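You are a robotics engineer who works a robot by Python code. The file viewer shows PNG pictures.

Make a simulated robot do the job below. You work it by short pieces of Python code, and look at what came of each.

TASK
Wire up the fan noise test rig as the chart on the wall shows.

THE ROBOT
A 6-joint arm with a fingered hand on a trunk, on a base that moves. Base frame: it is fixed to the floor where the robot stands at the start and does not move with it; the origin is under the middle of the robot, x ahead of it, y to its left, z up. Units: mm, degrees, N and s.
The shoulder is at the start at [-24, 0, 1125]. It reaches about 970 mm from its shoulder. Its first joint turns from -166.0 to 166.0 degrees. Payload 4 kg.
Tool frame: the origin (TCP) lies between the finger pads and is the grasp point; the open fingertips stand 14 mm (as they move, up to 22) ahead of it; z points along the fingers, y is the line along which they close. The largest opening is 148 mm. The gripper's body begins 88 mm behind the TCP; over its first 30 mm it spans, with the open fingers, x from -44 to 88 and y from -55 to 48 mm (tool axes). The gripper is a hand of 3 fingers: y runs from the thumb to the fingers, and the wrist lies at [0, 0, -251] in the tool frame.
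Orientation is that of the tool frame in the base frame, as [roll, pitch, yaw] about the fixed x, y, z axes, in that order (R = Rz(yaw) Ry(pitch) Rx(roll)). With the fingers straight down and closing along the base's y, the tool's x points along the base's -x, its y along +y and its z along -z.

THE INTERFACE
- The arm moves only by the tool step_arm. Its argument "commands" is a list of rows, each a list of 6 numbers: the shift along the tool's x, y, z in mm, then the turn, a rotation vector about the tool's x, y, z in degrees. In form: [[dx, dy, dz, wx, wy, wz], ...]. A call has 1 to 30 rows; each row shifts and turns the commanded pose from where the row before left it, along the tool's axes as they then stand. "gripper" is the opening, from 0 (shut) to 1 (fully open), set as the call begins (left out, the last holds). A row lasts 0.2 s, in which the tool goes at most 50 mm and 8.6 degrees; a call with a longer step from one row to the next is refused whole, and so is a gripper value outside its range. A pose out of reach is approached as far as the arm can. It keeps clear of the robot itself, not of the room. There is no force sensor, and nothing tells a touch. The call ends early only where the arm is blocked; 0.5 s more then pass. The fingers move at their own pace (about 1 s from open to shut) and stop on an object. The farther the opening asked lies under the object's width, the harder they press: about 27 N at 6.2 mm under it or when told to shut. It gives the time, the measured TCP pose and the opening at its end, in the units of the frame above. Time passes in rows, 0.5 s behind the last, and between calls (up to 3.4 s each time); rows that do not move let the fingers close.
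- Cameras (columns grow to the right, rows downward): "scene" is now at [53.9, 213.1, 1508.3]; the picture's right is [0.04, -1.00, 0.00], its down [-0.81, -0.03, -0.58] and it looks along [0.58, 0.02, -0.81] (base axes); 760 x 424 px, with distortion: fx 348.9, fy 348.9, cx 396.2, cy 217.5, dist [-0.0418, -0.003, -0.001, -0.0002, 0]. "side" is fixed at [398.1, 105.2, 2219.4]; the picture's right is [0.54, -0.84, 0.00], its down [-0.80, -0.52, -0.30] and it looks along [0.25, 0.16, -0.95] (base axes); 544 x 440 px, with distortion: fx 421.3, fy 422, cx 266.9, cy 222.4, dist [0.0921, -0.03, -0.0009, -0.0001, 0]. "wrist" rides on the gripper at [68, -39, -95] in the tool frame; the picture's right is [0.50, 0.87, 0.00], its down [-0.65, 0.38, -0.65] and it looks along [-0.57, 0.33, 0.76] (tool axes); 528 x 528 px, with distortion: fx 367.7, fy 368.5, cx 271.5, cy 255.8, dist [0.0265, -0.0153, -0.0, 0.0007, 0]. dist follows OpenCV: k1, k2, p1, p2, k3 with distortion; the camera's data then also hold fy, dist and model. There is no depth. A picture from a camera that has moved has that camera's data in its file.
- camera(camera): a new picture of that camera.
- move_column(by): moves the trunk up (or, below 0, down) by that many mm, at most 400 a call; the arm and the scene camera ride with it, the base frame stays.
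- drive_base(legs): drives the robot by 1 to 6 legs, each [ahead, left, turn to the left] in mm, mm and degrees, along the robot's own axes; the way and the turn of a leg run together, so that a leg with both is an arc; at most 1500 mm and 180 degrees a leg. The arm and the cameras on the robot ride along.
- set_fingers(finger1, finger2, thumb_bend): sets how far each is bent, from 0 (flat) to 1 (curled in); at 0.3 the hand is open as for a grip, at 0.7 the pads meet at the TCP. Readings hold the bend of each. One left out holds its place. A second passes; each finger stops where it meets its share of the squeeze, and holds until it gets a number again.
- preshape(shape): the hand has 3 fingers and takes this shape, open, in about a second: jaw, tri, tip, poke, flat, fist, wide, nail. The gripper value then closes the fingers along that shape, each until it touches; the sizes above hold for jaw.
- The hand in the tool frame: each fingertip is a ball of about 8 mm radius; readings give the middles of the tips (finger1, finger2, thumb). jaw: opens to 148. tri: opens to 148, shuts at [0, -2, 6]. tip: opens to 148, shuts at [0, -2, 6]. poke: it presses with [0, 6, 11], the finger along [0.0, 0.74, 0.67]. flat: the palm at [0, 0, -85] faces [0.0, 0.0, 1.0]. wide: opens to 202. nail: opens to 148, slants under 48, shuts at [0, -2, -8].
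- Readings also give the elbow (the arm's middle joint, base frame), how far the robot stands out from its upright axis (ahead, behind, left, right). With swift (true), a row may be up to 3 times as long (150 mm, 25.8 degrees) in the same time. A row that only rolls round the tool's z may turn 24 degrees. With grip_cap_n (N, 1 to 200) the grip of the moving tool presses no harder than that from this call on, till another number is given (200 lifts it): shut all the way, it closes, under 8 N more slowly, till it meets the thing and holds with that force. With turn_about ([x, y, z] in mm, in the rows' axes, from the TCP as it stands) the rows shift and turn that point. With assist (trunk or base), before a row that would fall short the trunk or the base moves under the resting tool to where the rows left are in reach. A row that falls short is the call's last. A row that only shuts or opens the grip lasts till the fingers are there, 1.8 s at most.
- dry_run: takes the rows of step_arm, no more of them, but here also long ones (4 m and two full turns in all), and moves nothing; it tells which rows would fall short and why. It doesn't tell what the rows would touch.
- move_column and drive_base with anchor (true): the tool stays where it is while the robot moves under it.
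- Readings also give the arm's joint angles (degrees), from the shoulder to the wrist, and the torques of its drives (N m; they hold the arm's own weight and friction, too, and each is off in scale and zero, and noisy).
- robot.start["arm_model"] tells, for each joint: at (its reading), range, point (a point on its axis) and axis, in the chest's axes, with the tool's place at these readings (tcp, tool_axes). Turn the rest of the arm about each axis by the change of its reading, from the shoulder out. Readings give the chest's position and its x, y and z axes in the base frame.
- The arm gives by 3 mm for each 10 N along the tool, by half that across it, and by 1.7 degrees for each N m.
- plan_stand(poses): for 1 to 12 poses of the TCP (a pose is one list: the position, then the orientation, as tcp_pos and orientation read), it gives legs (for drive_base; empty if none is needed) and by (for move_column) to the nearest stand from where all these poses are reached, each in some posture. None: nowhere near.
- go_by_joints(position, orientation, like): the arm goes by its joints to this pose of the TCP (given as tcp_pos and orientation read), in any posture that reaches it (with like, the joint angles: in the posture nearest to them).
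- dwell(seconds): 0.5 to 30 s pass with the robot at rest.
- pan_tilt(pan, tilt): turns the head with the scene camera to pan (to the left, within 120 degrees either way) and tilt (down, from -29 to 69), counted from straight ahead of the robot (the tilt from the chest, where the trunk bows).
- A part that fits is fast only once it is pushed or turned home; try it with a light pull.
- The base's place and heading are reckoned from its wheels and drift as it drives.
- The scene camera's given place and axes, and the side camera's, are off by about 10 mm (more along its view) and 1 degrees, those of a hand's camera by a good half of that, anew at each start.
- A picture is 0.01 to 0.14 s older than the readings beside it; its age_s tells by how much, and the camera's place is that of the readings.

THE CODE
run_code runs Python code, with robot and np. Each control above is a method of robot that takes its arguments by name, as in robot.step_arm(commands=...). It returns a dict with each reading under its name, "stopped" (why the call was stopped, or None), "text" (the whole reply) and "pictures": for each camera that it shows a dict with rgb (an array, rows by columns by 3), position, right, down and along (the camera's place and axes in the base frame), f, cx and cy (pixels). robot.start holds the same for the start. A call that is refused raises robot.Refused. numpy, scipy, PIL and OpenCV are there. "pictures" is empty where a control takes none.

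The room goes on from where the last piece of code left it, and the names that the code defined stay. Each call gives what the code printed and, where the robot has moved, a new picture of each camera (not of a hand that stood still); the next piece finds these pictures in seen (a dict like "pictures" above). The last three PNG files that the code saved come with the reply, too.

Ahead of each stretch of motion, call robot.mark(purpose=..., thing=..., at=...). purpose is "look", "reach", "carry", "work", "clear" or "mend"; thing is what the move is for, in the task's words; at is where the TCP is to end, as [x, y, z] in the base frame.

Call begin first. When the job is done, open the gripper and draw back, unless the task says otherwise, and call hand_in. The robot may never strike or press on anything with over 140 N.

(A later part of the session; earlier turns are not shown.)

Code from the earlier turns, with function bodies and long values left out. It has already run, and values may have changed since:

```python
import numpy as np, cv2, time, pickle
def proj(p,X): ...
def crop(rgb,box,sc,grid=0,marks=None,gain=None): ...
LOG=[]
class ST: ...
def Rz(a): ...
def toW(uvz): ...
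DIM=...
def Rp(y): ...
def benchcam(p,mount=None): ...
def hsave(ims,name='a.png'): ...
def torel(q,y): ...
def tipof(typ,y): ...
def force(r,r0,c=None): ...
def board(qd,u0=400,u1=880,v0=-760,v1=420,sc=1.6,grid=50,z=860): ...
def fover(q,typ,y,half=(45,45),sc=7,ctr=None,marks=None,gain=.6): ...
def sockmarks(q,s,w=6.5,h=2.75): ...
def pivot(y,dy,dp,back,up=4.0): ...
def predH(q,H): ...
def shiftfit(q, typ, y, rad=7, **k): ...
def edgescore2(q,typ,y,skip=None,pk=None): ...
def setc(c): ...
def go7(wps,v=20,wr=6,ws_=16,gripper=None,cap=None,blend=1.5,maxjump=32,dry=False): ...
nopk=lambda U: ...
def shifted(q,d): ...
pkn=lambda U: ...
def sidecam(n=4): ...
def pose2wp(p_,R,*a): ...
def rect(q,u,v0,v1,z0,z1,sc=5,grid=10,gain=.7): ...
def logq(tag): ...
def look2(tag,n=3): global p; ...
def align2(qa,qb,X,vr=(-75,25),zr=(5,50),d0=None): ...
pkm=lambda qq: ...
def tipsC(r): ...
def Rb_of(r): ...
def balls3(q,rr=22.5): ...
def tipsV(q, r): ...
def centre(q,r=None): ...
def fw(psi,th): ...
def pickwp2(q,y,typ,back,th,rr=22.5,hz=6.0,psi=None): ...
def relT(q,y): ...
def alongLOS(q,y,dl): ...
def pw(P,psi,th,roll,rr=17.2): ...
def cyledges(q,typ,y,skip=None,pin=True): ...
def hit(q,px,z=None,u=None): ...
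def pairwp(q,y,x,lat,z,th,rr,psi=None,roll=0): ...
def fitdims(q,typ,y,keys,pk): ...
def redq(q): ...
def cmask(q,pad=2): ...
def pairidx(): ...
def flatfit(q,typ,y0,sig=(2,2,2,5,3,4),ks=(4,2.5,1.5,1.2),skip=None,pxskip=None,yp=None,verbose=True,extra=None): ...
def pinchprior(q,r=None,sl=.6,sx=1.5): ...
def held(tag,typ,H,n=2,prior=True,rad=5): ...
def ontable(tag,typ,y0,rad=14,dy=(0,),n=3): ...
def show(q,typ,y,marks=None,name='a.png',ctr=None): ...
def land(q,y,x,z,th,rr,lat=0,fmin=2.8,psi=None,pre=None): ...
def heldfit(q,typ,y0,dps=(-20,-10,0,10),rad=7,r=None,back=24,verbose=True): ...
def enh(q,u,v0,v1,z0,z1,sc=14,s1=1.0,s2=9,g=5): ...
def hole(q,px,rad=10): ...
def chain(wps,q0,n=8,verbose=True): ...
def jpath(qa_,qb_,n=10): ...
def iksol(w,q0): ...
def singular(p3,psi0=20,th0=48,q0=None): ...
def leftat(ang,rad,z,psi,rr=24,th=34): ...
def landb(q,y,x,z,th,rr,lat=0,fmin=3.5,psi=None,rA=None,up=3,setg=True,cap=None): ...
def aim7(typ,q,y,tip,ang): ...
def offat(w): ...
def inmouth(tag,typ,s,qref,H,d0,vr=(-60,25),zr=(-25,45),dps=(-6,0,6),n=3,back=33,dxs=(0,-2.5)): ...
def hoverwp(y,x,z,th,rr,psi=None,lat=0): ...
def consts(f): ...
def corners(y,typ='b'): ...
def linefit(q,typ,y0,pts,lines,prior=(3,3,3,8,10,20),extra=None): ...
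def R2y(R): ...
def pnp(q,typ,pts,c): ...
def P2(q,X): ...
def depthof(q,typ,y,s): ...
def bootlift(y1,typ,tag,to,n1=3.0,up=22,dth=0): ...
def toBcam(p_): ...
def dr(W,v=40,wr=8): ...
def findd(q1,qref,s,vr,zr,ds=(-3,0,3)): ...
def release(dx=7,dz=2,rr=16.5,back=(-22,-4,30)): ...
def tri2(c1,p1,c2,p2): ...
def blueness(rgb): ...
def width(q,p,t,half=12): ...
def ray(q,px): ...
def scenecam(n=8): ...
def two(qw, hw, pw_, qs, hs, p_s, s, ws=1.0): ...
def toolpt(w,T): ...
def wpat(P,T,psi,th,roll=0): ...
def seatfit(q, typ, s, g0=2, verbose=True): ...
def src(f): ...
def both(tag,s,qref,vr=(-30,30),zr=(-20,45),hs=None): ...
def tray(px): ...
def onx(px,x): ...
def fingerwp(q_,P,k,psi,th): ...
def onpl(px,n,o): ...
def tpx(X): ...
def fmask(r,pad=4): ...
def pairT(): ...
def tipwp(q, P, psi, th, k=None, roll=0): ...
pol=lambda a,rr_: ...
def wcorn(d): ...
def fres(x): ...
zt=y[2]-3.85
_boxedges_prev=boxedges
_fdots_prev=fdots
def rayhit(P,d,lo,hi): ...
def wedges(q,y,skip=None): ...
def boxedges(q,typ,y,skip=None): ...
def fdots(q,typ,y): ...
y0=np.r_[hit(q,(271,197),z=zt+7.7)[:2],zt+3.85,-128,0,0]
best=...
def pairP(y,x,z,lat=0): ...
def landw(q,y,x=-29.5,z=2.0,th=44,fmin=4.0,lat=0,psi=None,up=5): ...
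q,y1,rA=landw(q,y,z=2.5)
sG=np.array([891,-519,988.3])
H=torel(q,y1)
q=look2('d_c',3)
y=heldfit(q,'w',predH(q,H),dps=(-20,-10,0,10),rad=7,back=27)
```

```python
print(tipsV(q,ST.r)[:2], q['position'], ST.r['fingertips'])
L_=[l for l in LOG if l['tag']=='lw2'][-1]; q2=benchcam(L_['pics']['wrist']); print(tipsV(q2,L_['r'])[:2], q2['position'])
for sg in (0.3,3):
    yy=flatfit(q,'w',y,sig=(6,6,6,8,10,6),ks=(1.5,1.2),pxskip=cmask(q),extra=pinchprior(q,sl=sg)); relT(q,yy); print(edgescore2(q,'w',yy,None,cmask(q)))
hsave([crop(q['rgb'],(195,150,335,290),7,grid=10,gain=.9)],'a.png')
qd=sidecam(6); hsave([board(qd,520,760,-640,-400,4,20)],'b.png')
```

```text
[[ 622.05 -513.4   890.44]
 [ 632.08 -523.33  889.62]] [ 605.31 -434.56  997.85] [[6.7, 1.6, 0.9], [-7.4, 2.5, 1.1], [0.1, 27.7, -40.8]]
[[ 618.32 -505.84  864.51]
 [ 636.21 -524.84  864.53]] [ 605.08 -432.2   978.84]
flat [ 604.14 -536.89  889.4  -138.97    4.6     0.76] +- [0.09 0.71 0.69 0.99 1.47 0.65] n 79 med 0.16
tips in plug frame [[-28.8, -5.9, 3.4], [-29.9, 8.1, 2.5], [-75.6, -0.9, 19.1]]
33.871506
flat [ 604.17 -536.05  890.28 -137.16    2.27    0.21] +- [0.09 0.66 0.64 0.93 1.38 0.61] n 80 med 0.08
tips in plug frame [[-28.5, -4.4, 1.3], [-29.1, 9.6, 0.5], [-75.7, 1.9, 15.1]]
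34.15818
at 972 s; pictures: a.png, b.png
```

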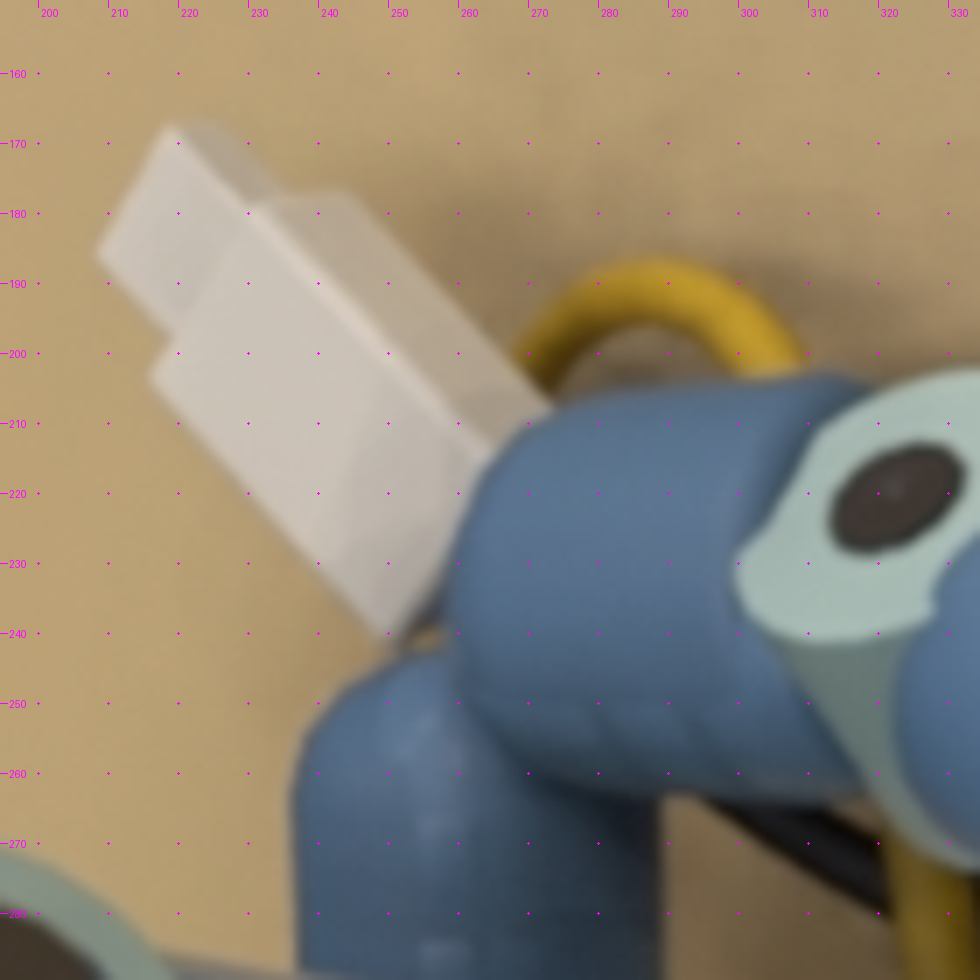

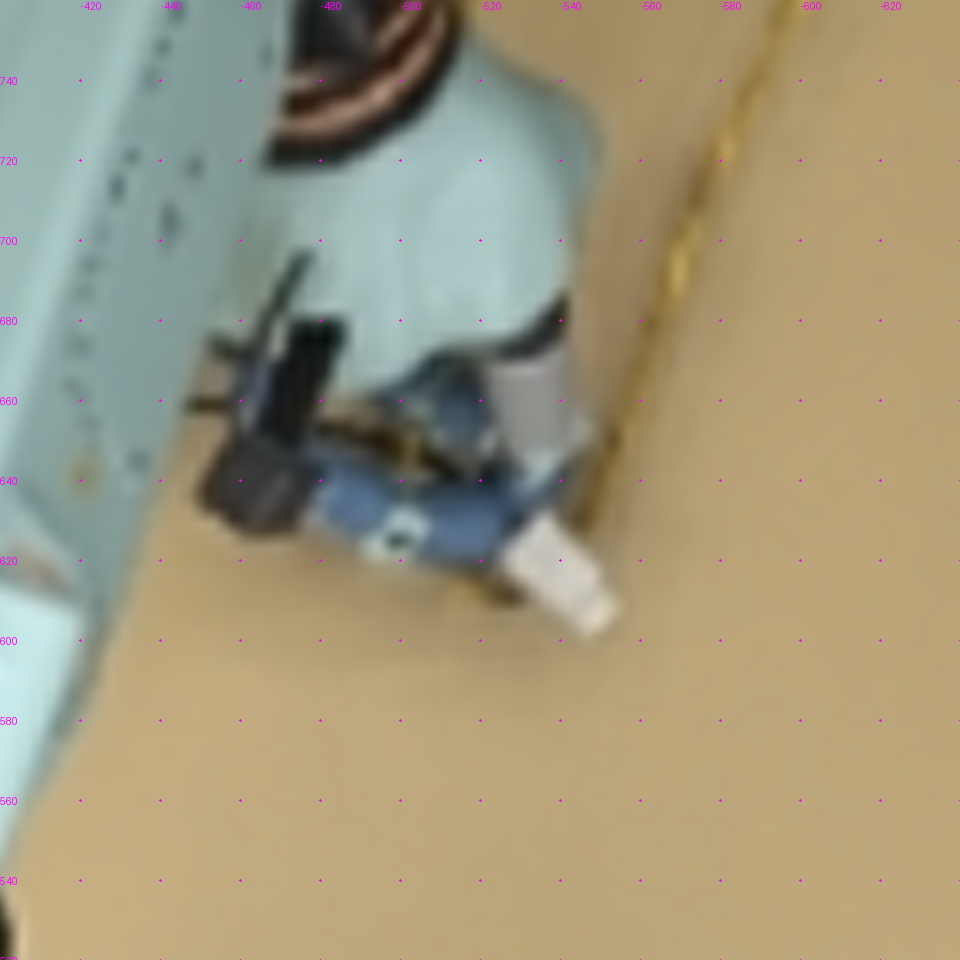

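```python
H=torel(q,y); qH=q
W=[np.r_[632,-560,912,-122,44,0],np.r_[640,-680,915,-88,46,0]]
dr(W,16,5); go7(W,v=16,wr=5,dry=True)
r=go7(W,v=16,wr=5); print(r['fingertips'])
q=look2('d_d',3); y=heldfit(q,'w',predH(q,H),dps=(-10,0,10),rad=7,back=27); print(y); show(q,'w',y)
qd=sidecam(4); board(qd,400,880,-760,0,2.0,50).save('b.png')
```

```text
12 [0.  4.9] q1 min 19.0 every row is in reach

dry 12 0.0 4.9 [[19, 35, 64, -36, 89, -59], [20, 34, 67, -37, 85, -62], [21, 32, 70, -39, 81, -66], [22, 31, 72, -40, 76, -69], [24, 30, 74, -42, 72, -72], [25, 29, 75, -43, 68, -75], [26, 28, 77, -44, 63, -78], [28, 28, 79, -45, 58, -81], [30, 27, 80, -46, 54, -85], [31, 27, 81, -47, 49, -88], [33, 27, 82, -47, 44, -92], [34, 27, 82, -47, 41, -95]] [ 34.  27.   0.  82. -47.  41. -95.]
t 974.7 12 rows; at [ 640. -680.  915.  -88.   46.    0.] -120.00000000000003 err [-2.72 -0.57 -0.42  0.02 -0.2   0.  ] q [34.8, 26.5, 0.0, 82.5, -46.9, 40.9, -94.7]
[[5.2, 0.5, 1.0], [-7.4, 2.5, 1.1], [0.1, 27.7, -40.8]]
flat [ 636.75 -720.31  904.83  -90.23    9.32    1.41] +- [0.44 0.47 0.59 1.02 1.51 0.62] n 80 med 0.14
score 44.1 [[-27.6, -4.2, 3.4], [-29.7, 8.3, 1.9], [-74.5, -0.6, 20.8]] th_eff 36.7
[ 636.75 -720.31  904.83  -90.23    9.32    1.41]
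at 975 s; pictures: scene, wrist, side, a.png, b.png
```

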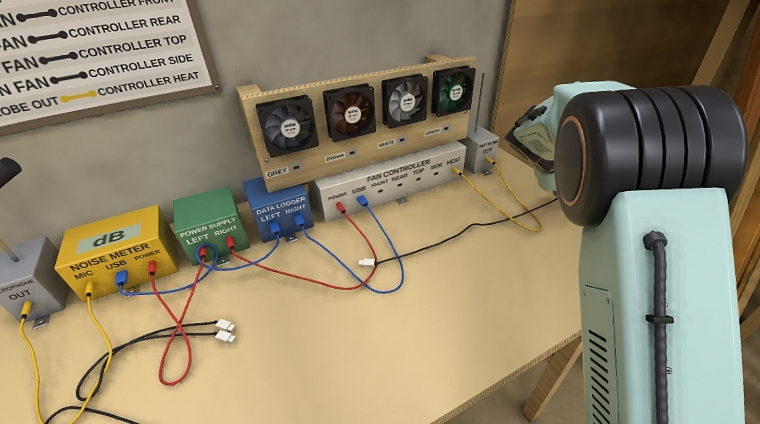

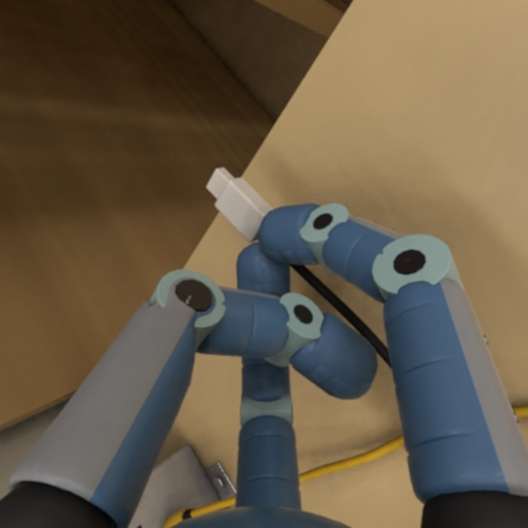

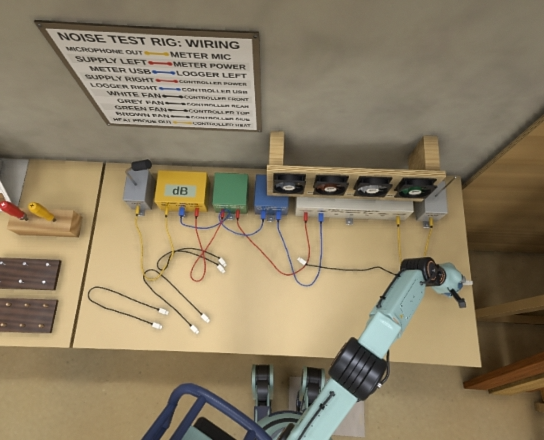

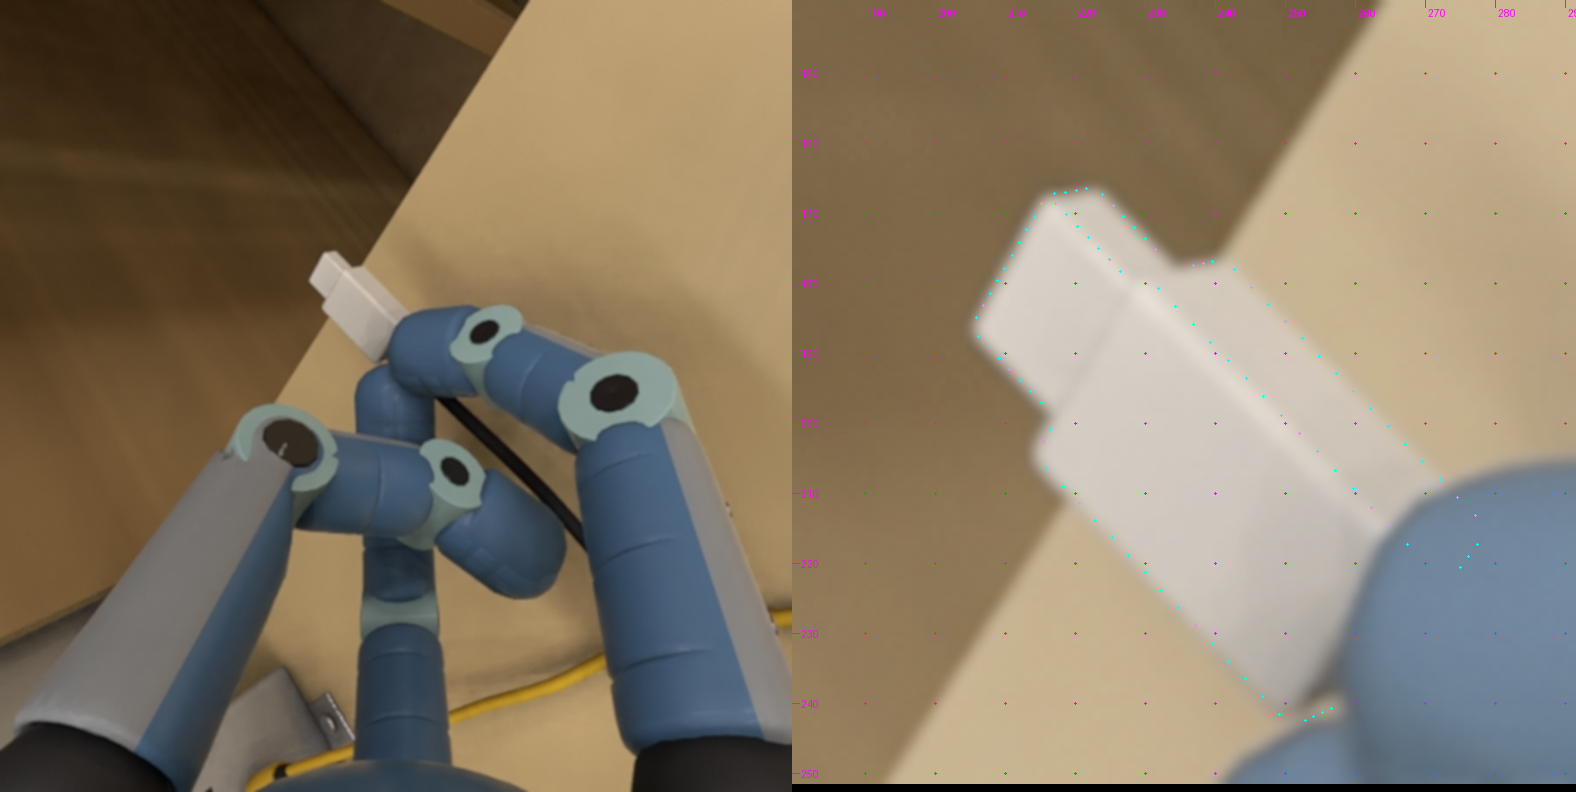

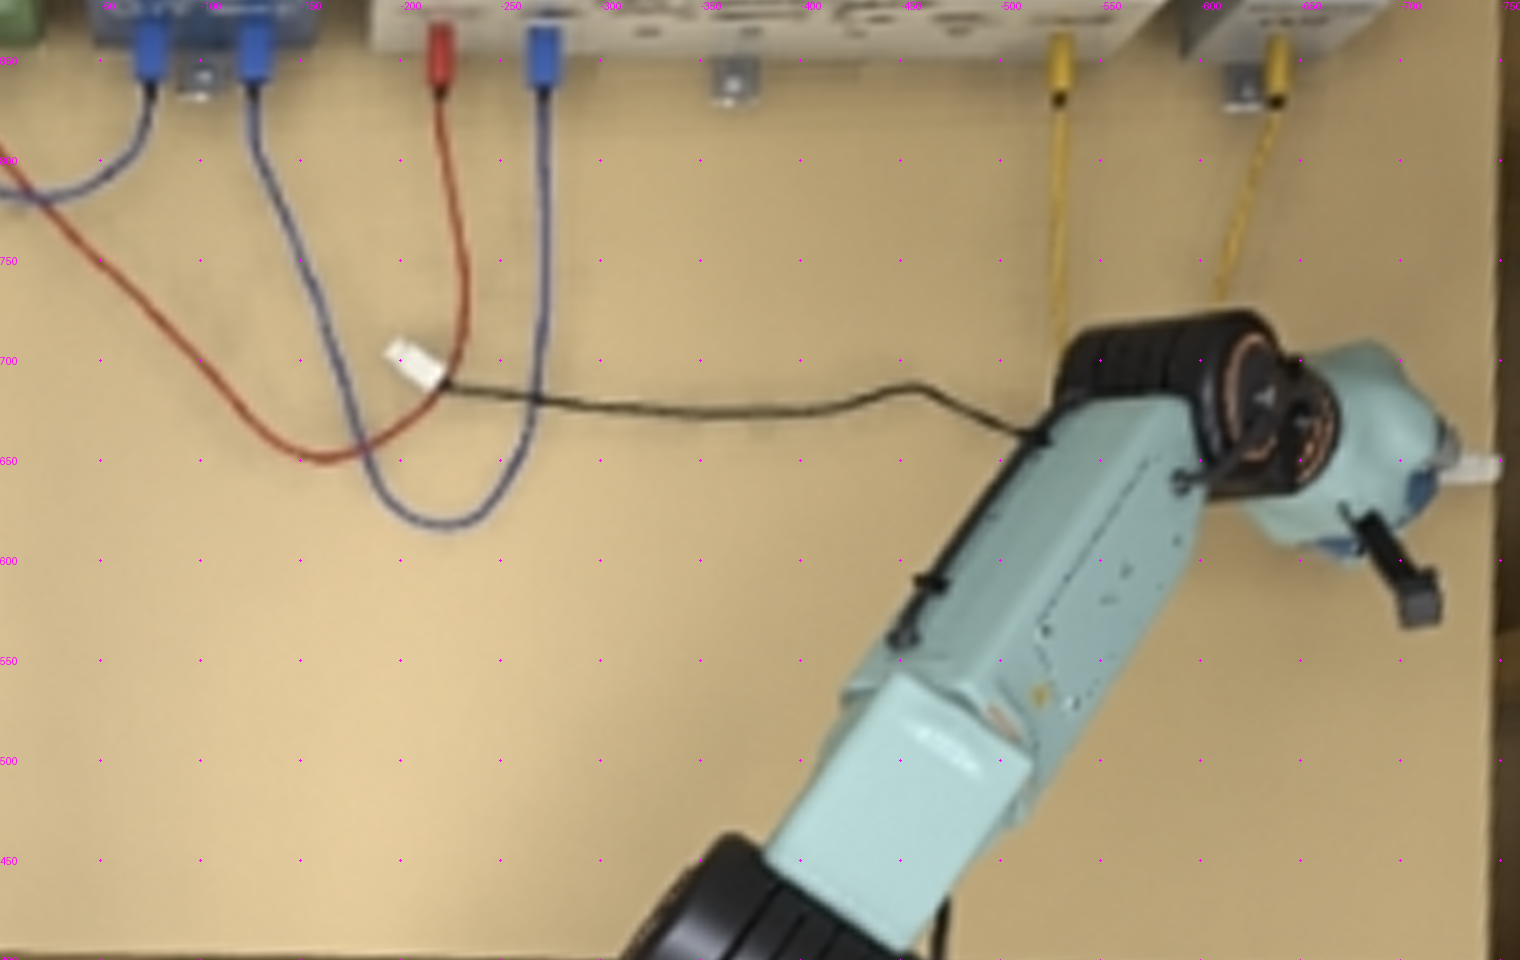

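```python
W=[np.r_[642,-672,1040,-86,60,0],np.r_[645,-645,1215,-82,72,0]]
dr(W,22,5); go7(W,v=22,wr=5,dry=True)
r=go7(W,v=22,wr=5); print(r['fingertips'])
q=look2('d_e',3); y=heldfit(q,'w',predH(q,H),dps=(-10,0,10),rad=7,back=27); print(y); show(q,'w',y)
qd=sidecam(4); board(qd,400,880,-760,0,2.0,50).save('b.png')
```

```text
15 [0.  2.6] q1 min 30.0 every row is in reach

dry 15 0.0 2.6 [[34, 26, 82, -48, 42, -94], [34, 24, 83, -51, 42, -92], [33, 23, 83, -54, 43, -91], [33, 21, 83, -56, 44, -90], [32, 20, 83, -58, 45, -89], [32, 18, 83, -61, 46, -89], [32, 17, 83, -62, 46, -89], [31, 16, 82, -62, 47, -90], [31, 14, 81, -63, 48, -91], [31, 13, 80, -63, 49, -92], [31, 12, 79, -63, 49, -94], [30, 11, 78, -64, 50, -95], [30, 10, 77, -64, 50, -96], [30, 10, 75, -64, 51, -98], [30, 9, 75, -64, 51, -99]] [ 30.   9.   0.  75. -64.  51. -99.]
t 978.0 15 rows; at [ 645. -645. 1215.  -82.   72.    0.] -120.00000000000003 err [-4.46 -2.24 -0.3   0.12 -0.2  -0.2 ] q [30.5, 8.8, 0.0, 75.3, -64.0, 50.7, -99.0]
[[5.8, 1.5, 1.1], [-7.4, 2.5, 1.1], [0.1, 27.7, -40.8]]
flat [ 643.5  -683.44 1223.85  -83.25   35.11    1.27] +- [0.52 0.63 0.32 1.14 1.41 0.83] n 78 med 0.08
score 59.5 [[-27.4, -2.4, -0.4], [-28.5, 10.7, -1.1], [-73.5, 2.5, 17.5]] th_eff 36.9
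[ 643.5  -683.44 1223.85  -83.25   35.11    1.27]
at 980 s; pictures: scene, wrist, side, a.png, b.png
```

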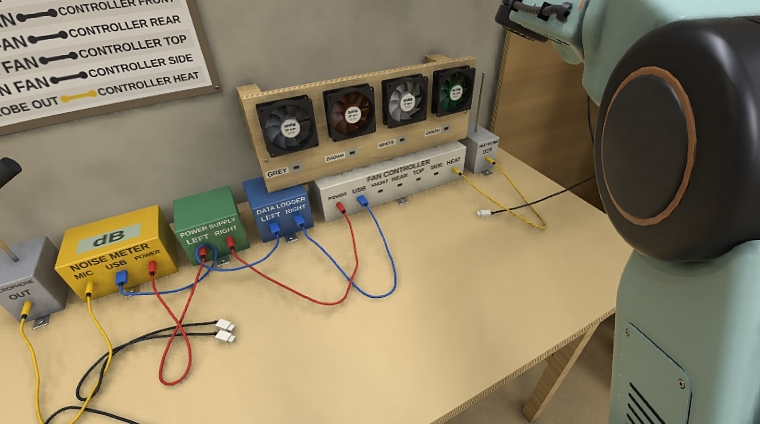

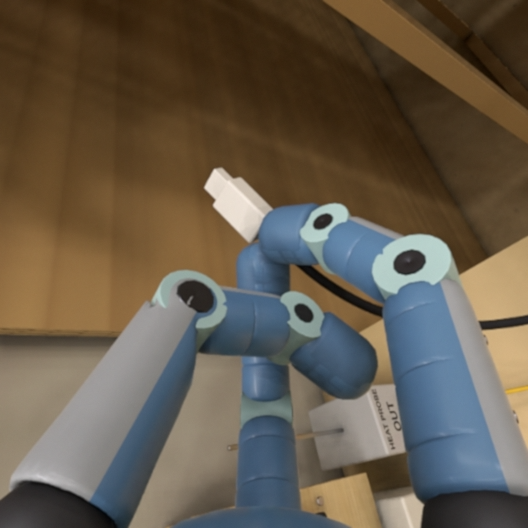

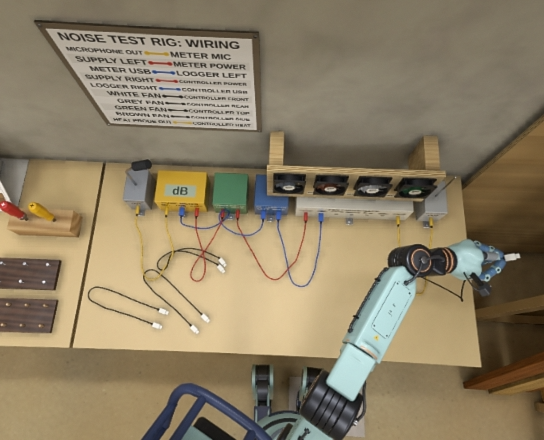

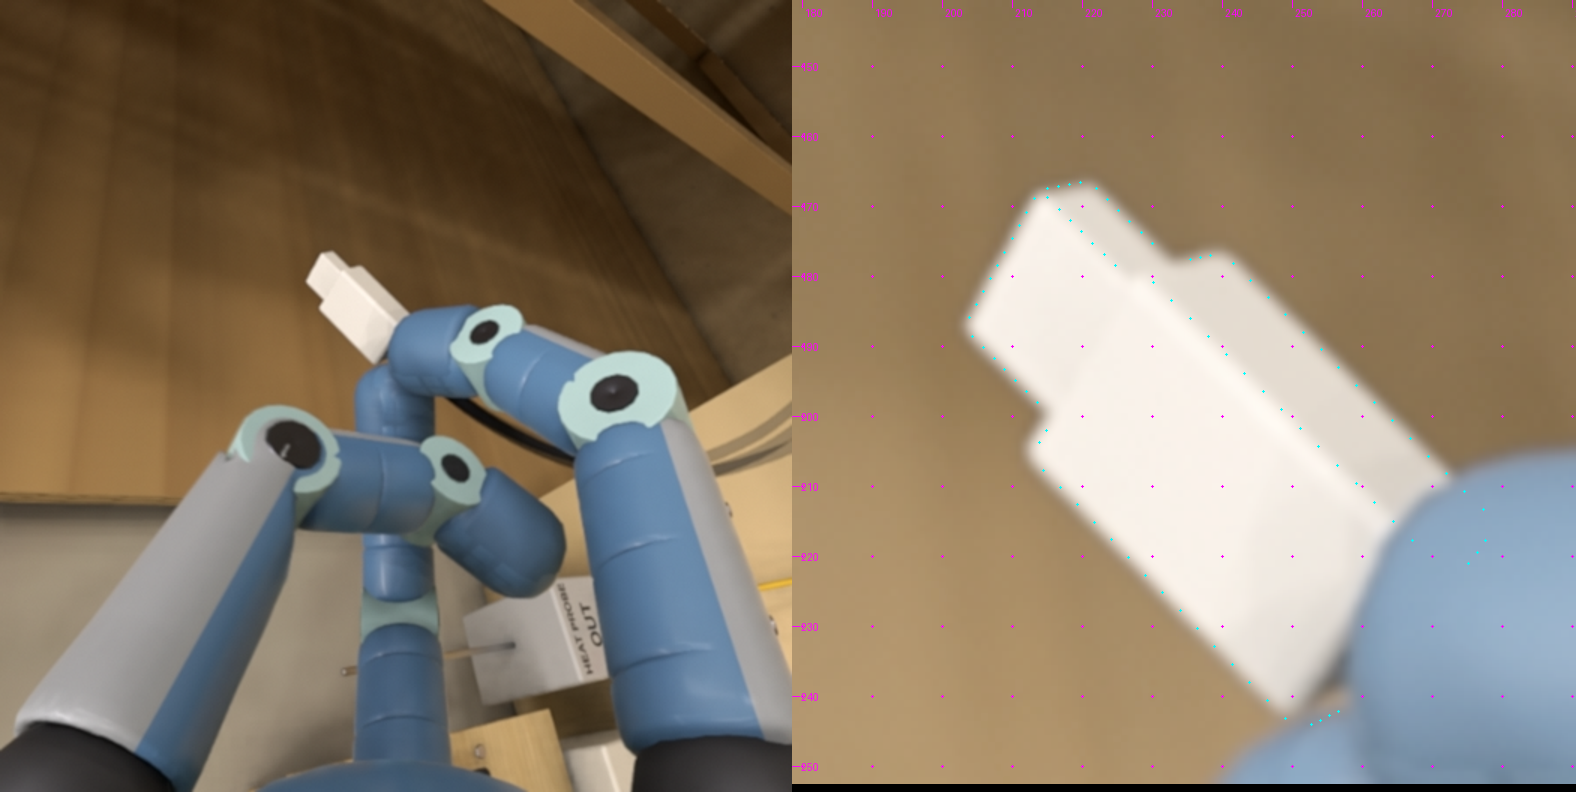

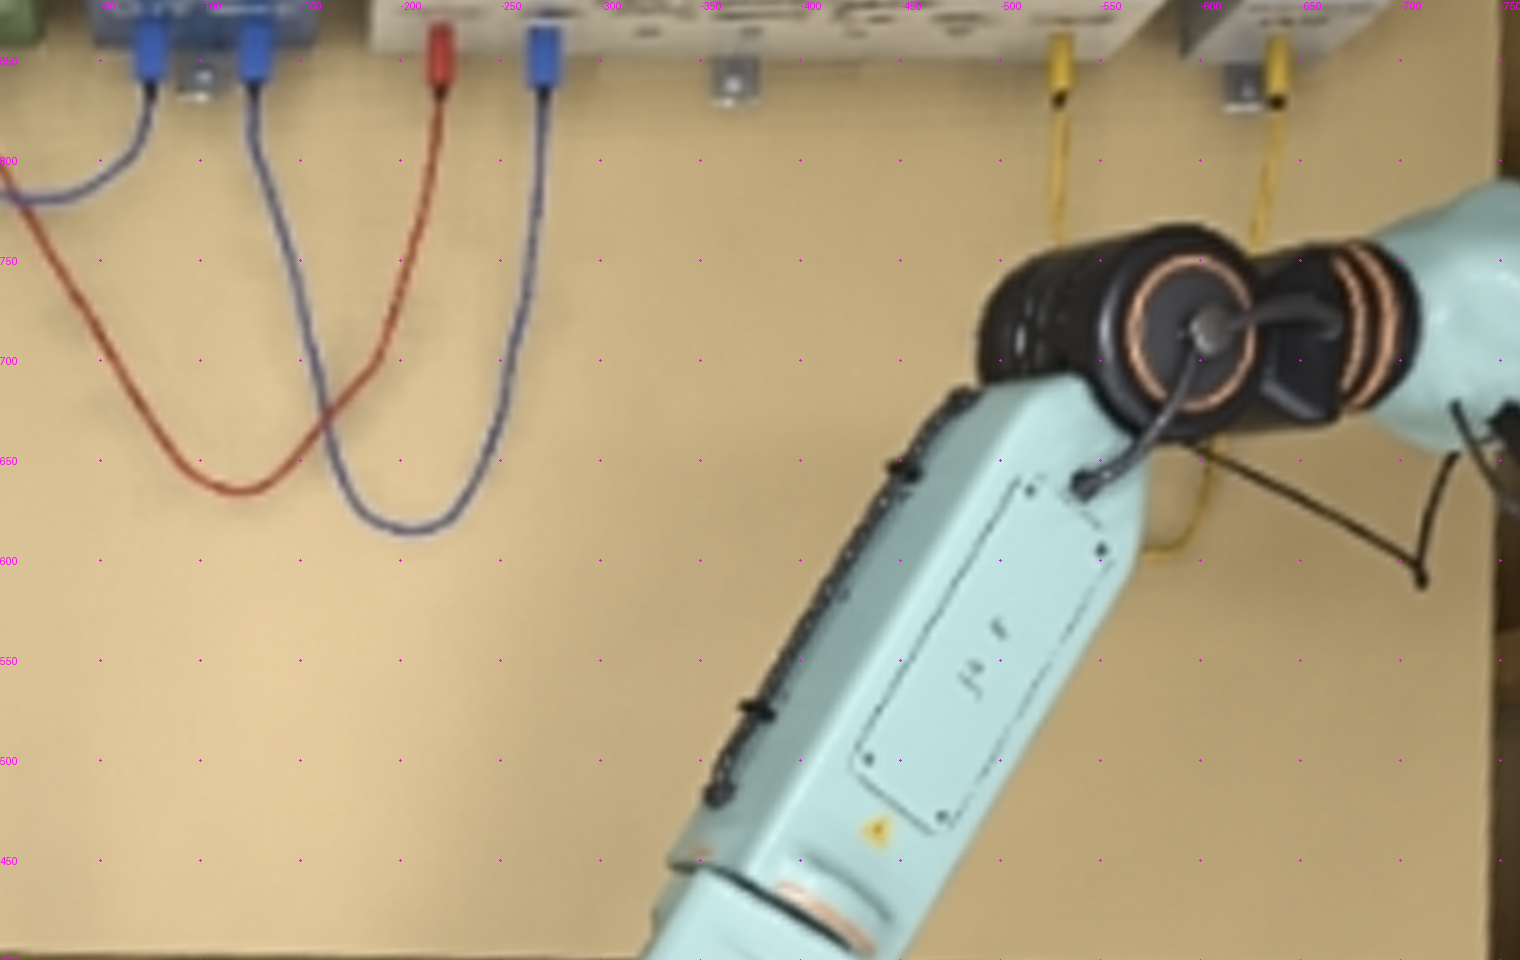

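```python
qs=scenecam(8); hsave([crop(qs['rgb'],(440,150,610,250),10,grid=10,gain=.9)],'a.png'); qsb=toBcam(qs)
print(hit(qsb,(478,213),z=862),hit(qsb,(490,212),z=862),hit(qsb,(507,209),z=862), hit(qsb,(457,171),z=894))
```

```text
[ 700.71 -474.98  862.  ] [ 690.25 -500.56  862.  ] [ 679.52 -541.22  862.  ] [ 823.02 -505.33  894.  ]
at 980 s; pictures: a.png
```

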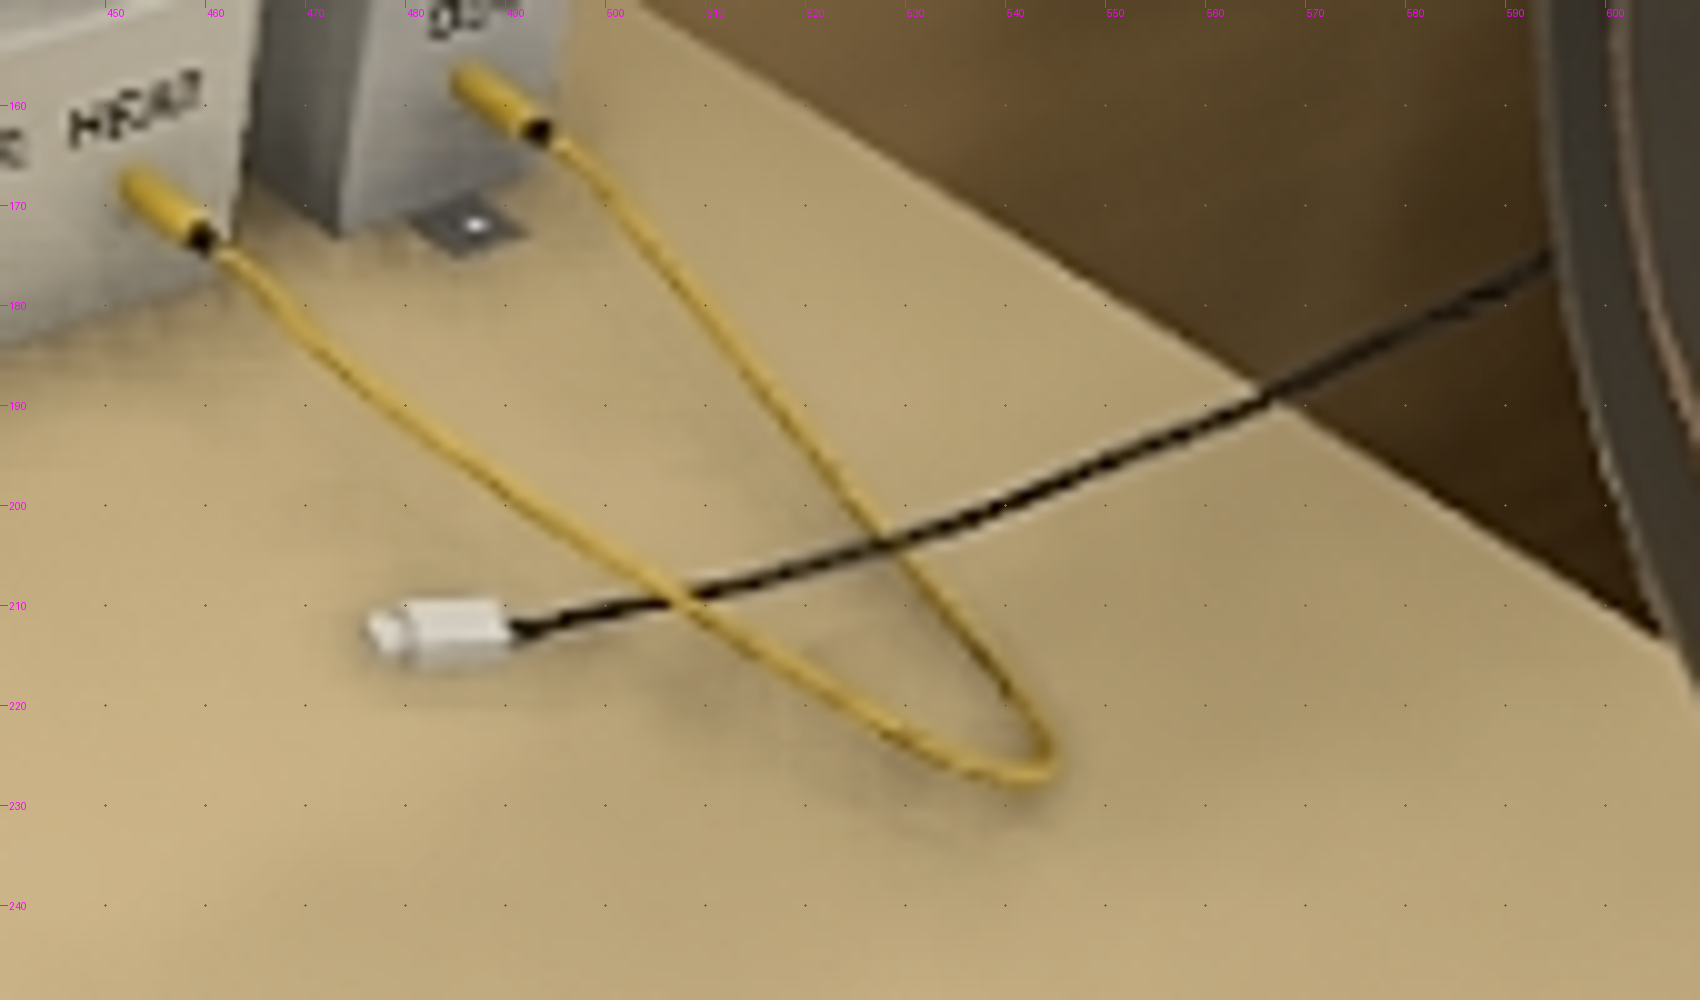

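```python
y=predH(q,H); print(y)
w=aim7('w',q,y,sG+[-32,0,3],(0,3,0)); print(w)
S,_=singular(np.array([700,-575,1085.]),0,55,q0=[30,3,0,114,-87,2,-90]); print(S); dS=np.array([16,14,-22,14,-2,0])
W=[S-dS,S+dS,w+[-35,-6,12,-4,6,0],w]
dr(W,20,6); go7(W,v=20,wr=6,dry=True)
```

```text
[ 645.33 -686.58 1220.81  -83.47   31.56    0.93]
[ 813.19 -519.03 1004.46    1.32   43.44   -0.51]
[ 700.   -575.   1085.    -40.37   65.19    0.  ]
19 [0.  9.9] q1 min 30.0 every row is in reach

dry 19 0.0 10.4 [[30, 8, 77, -65, 49, -98], [30, 5, 86, -67, 38, -96], [31, 3, 93, -70, 28, -93], [32, 2, 99, -77, 18, -88], [35, 2, 102, -81, 3, -90], [39, 4, 102, -85, -11, -92], [40, 8, 98, -100, -22, -83], [40, 13, 89, -114, -32, -74], [39, 20, 79, -126, -41, -68], [36, 26, 68, -136, -47, -59]] [  36.   26.    0.   68. -136.  -47.  -59.]
at 980 s; pictures: scene, wrist, side
```

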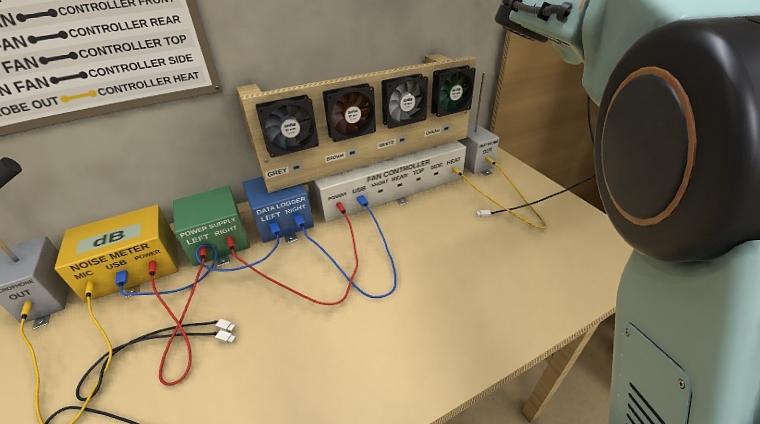

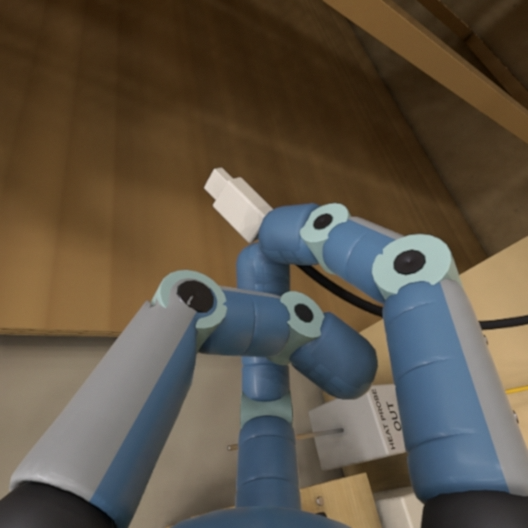

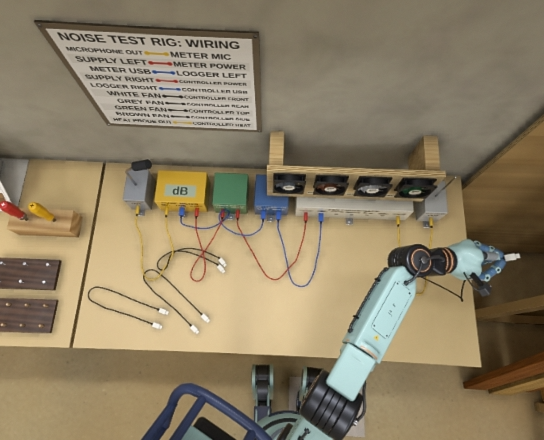

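```python
robot.mark(purpose="carry", thing=ST.thing, at=list(np.round(toW(w[:3]),0)))
r=go7(W,v=[18,18,16,9],wr=5.5); print(r['fingertips'])
q=look2('d_f',5); y=heldfit(q,'w',predH(q,H),dps=(-8,0,8),rad=6,back=27); print(y,tipof('w',y)); show(q,'w',y,marks=sockmarks(q,sG))
rect(q,891,-580,-450,940,1050,sc=7).save('b.png')
qd=sidecam(4); board(qd,400,880,-760,0,2.0,50).save('c.png')
```

```text
t 985.3 23 rows; at [ 813.19 -519.03 1004.46    1.32   43.44   -0.51] -120.00000000000003 err [-2.22 -0.89 -1.56 -0.    0.06 -0.09] q [36.7, 25.3, 0.0, 68.3, -135.0, -46.9, -59.7]
[[5.8, 1.5, 1.1], [-7.4, 2.5, 1.1], [0.1, 27.7, -40.8]]
flat [ 848.27 -522.46  996.8    -1.53   14.81   -0.23] +- [0.28 0.29 0.4  1.05 1.59 0.61] n 82 med 0.06
score 40.7 [[-27.8, -4.1, 1.4], [-29.3, 9.1, 1.0], [-71.1, -0.7, 25.6]] th_eff 28.6
[ 848.27 -522.46  996.8    -1.53   14.81   -0.23] [ 856.1  -522.67  998.87]
at 985 s; pictures: scene, wrist, side, a.png, b.png, c.png
```

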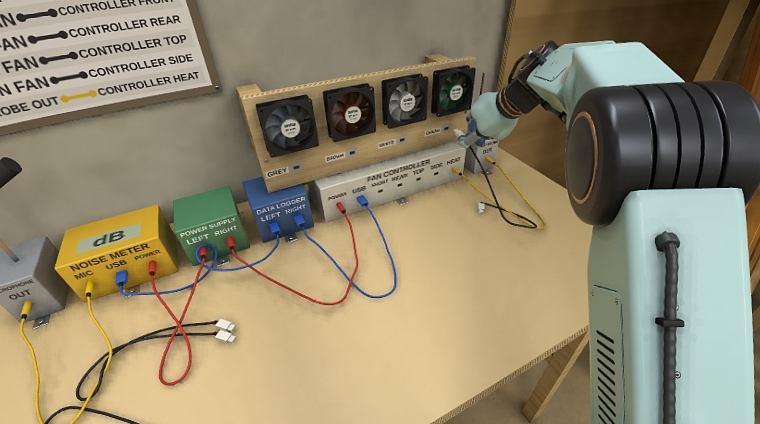

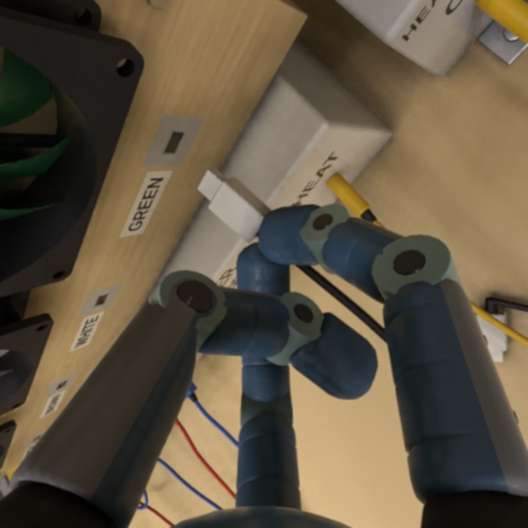

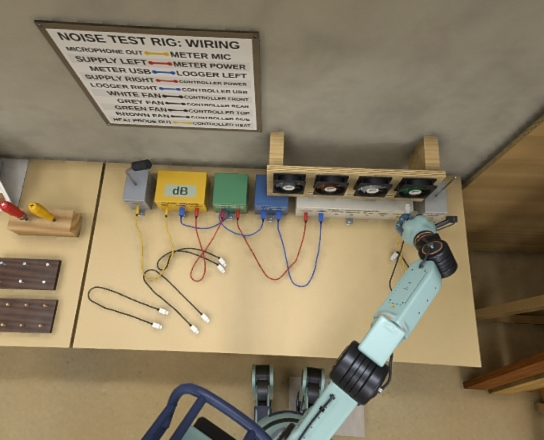

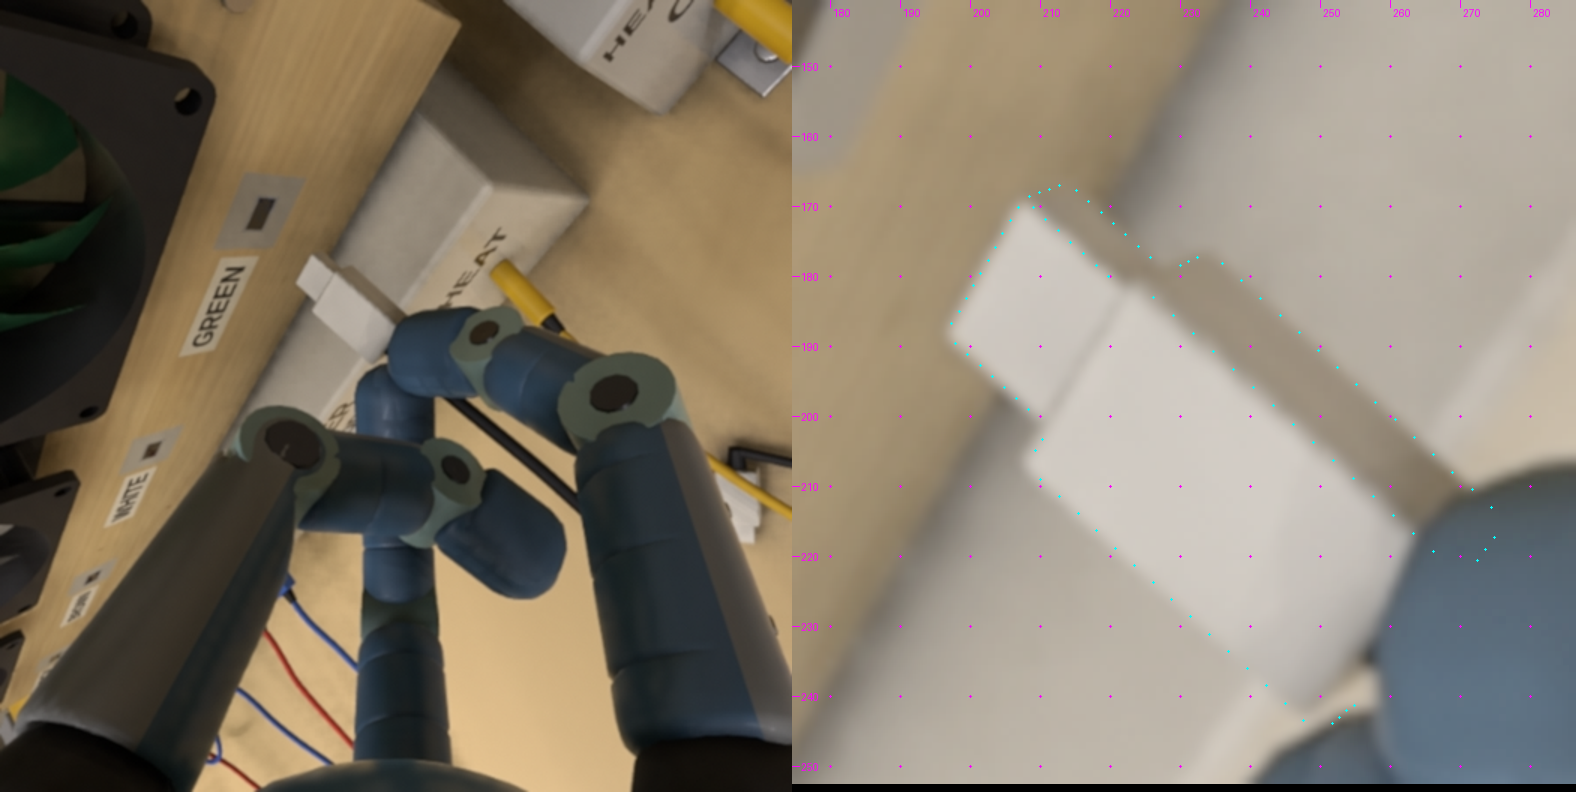

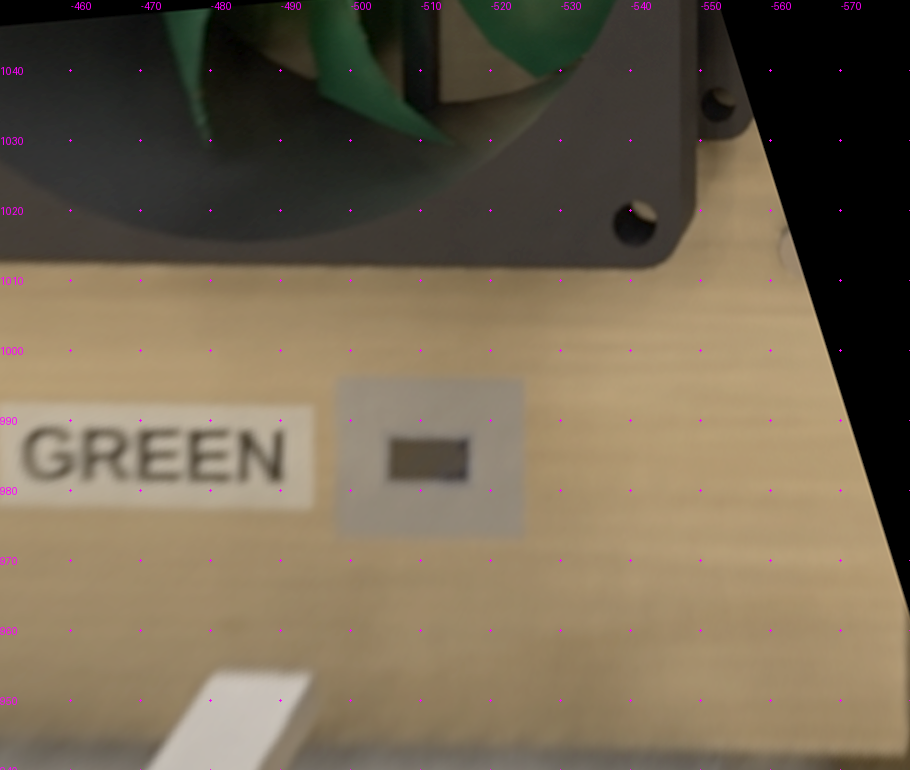

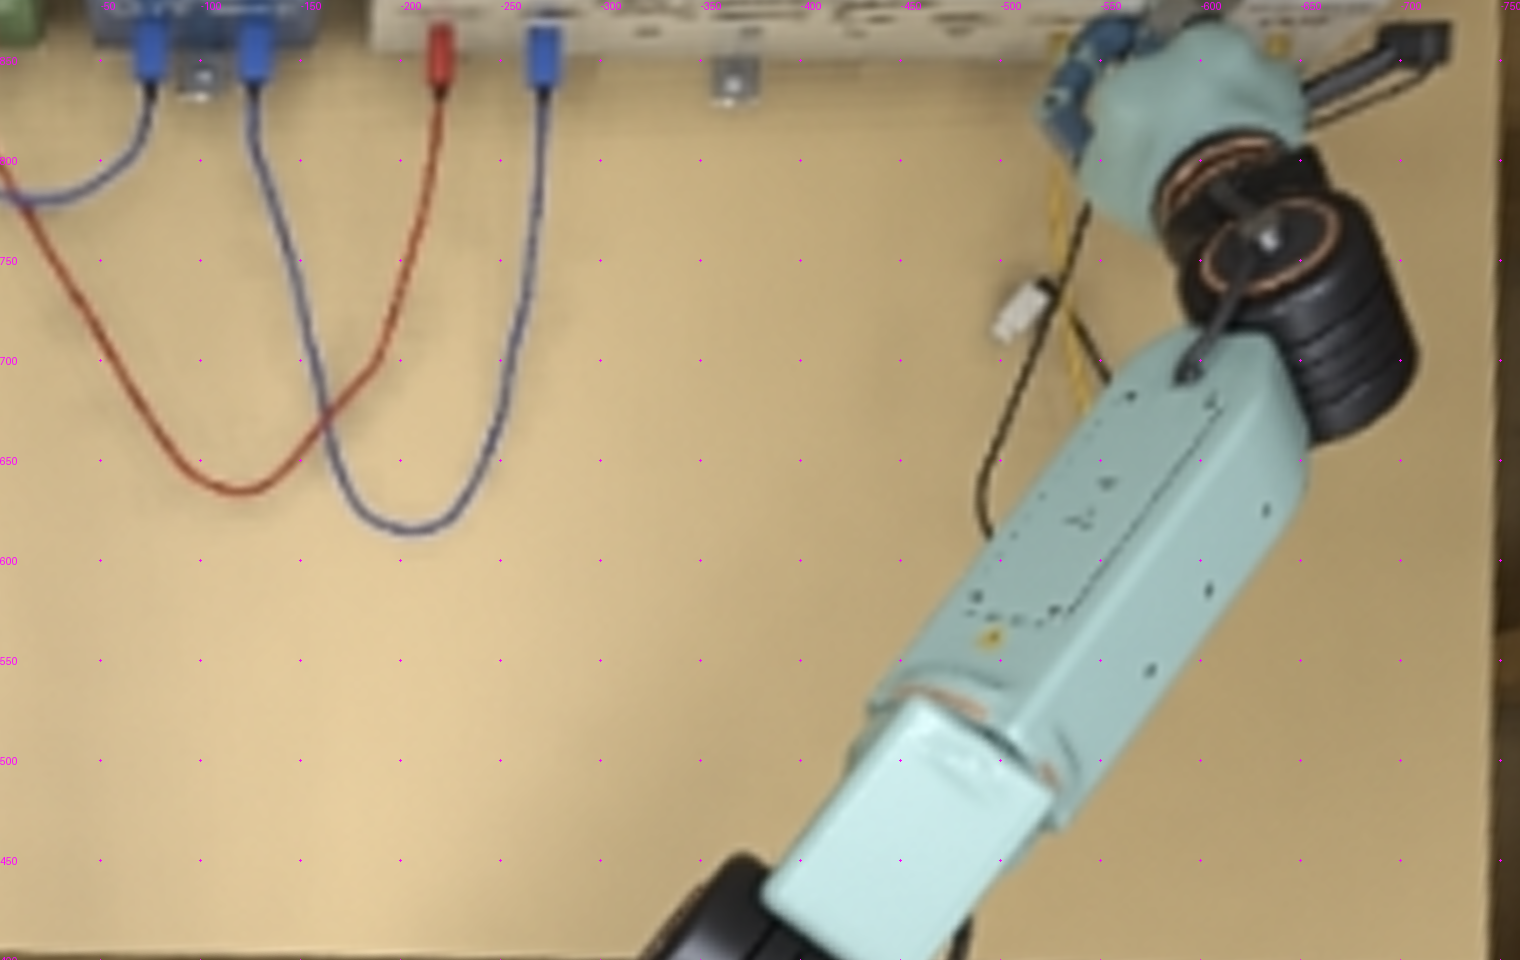

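```python
qG=q; c_=hole(q,P2(q,[891,-511.2,984.4]),rad=14); print(c_); sG=hit(q,c_,u=888.4); print(sG)
yy=flatfit(q,'w',y,sig=(6,6,6,8,10,6),ks=(1.5,1.2),pxskip=cmask(q),extra=pinchprior(q,sl=.25)); relT(q,yy)
H=torel(q,yy); w=aim7('w',q,yy,sG+[-6,0,0],(0,2.5,0)); print(w)
r=go7([w+[-8,0,1.5,0,0,0],w],v=[6,4],wr=3,blend=1); rB=r
q1=look2('d_g',5); dd=findd(q1,qG,sG,(-25,55),(-18,16),ds=(-2,0,2)); qq=shifted(q1,dd); qs=scenecam(10)
y=heldfit(qq,'w',predH(qq,H),dps=(-6,0,6),rad=5,back=27); print(y,tipof('w',y)-sG)
a=fover(qq,'w',y,half=(56,56),sc=7,marks=sockmarks(qq,sG,5.85,3),ctr=(220,195))
b=crop(qs['rgb'],(425,105,475,155),16,grid=5,gain=.8); hsave([a,b],'a.png')
```

```text
[173.42 142.03]
[ 888.4  -513.42  987.15]
flat [ 848.27 -522.44  996.75   -3.84   18.19    0.42] +- [0.35 0.35 0.48 1.29 1.88 0.68] n 83 med 0.13
tips in plug frame [[-27.5, -5.2, 3.1], [-29.5, 7.9, 2.8], [-69.4, -3.5, 29.8]]
[ 839.98 -513.27 1002.83    5.11   27.79    0.49]
t 987.9 9 rows; at [ 839.98 -513.27 1002.83    5.11   27.79    0.49] -120.00000000000003 err [-3.06 -0.68 -0.35  0.11  0.01  0.31] q [32.8, 44.7, 0.0, 25.4, -155.7, -77.6, -37.9]
best (0.036, array([ 0.83, -6.35,  3.91]))
flat [ 873.13 -523.77  994.44   -7.35   13.61   -0.57] +- [0.42 0.65 0.96 2.54 3.6  0.78] n 46 med 0.10
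score 22.5 [[-26.1, -5.6, 3.2], [-29.8, 7.1, 3.9], [-61.9, -10.0, 37.5]] th_eff 14.2
[ 873.13 -523.77  994.44   -7.35   13.61   -0.57] [ -7.46 -11.36   9.19]
at 988 s; pictures: scene, wrist, side, a.png
```

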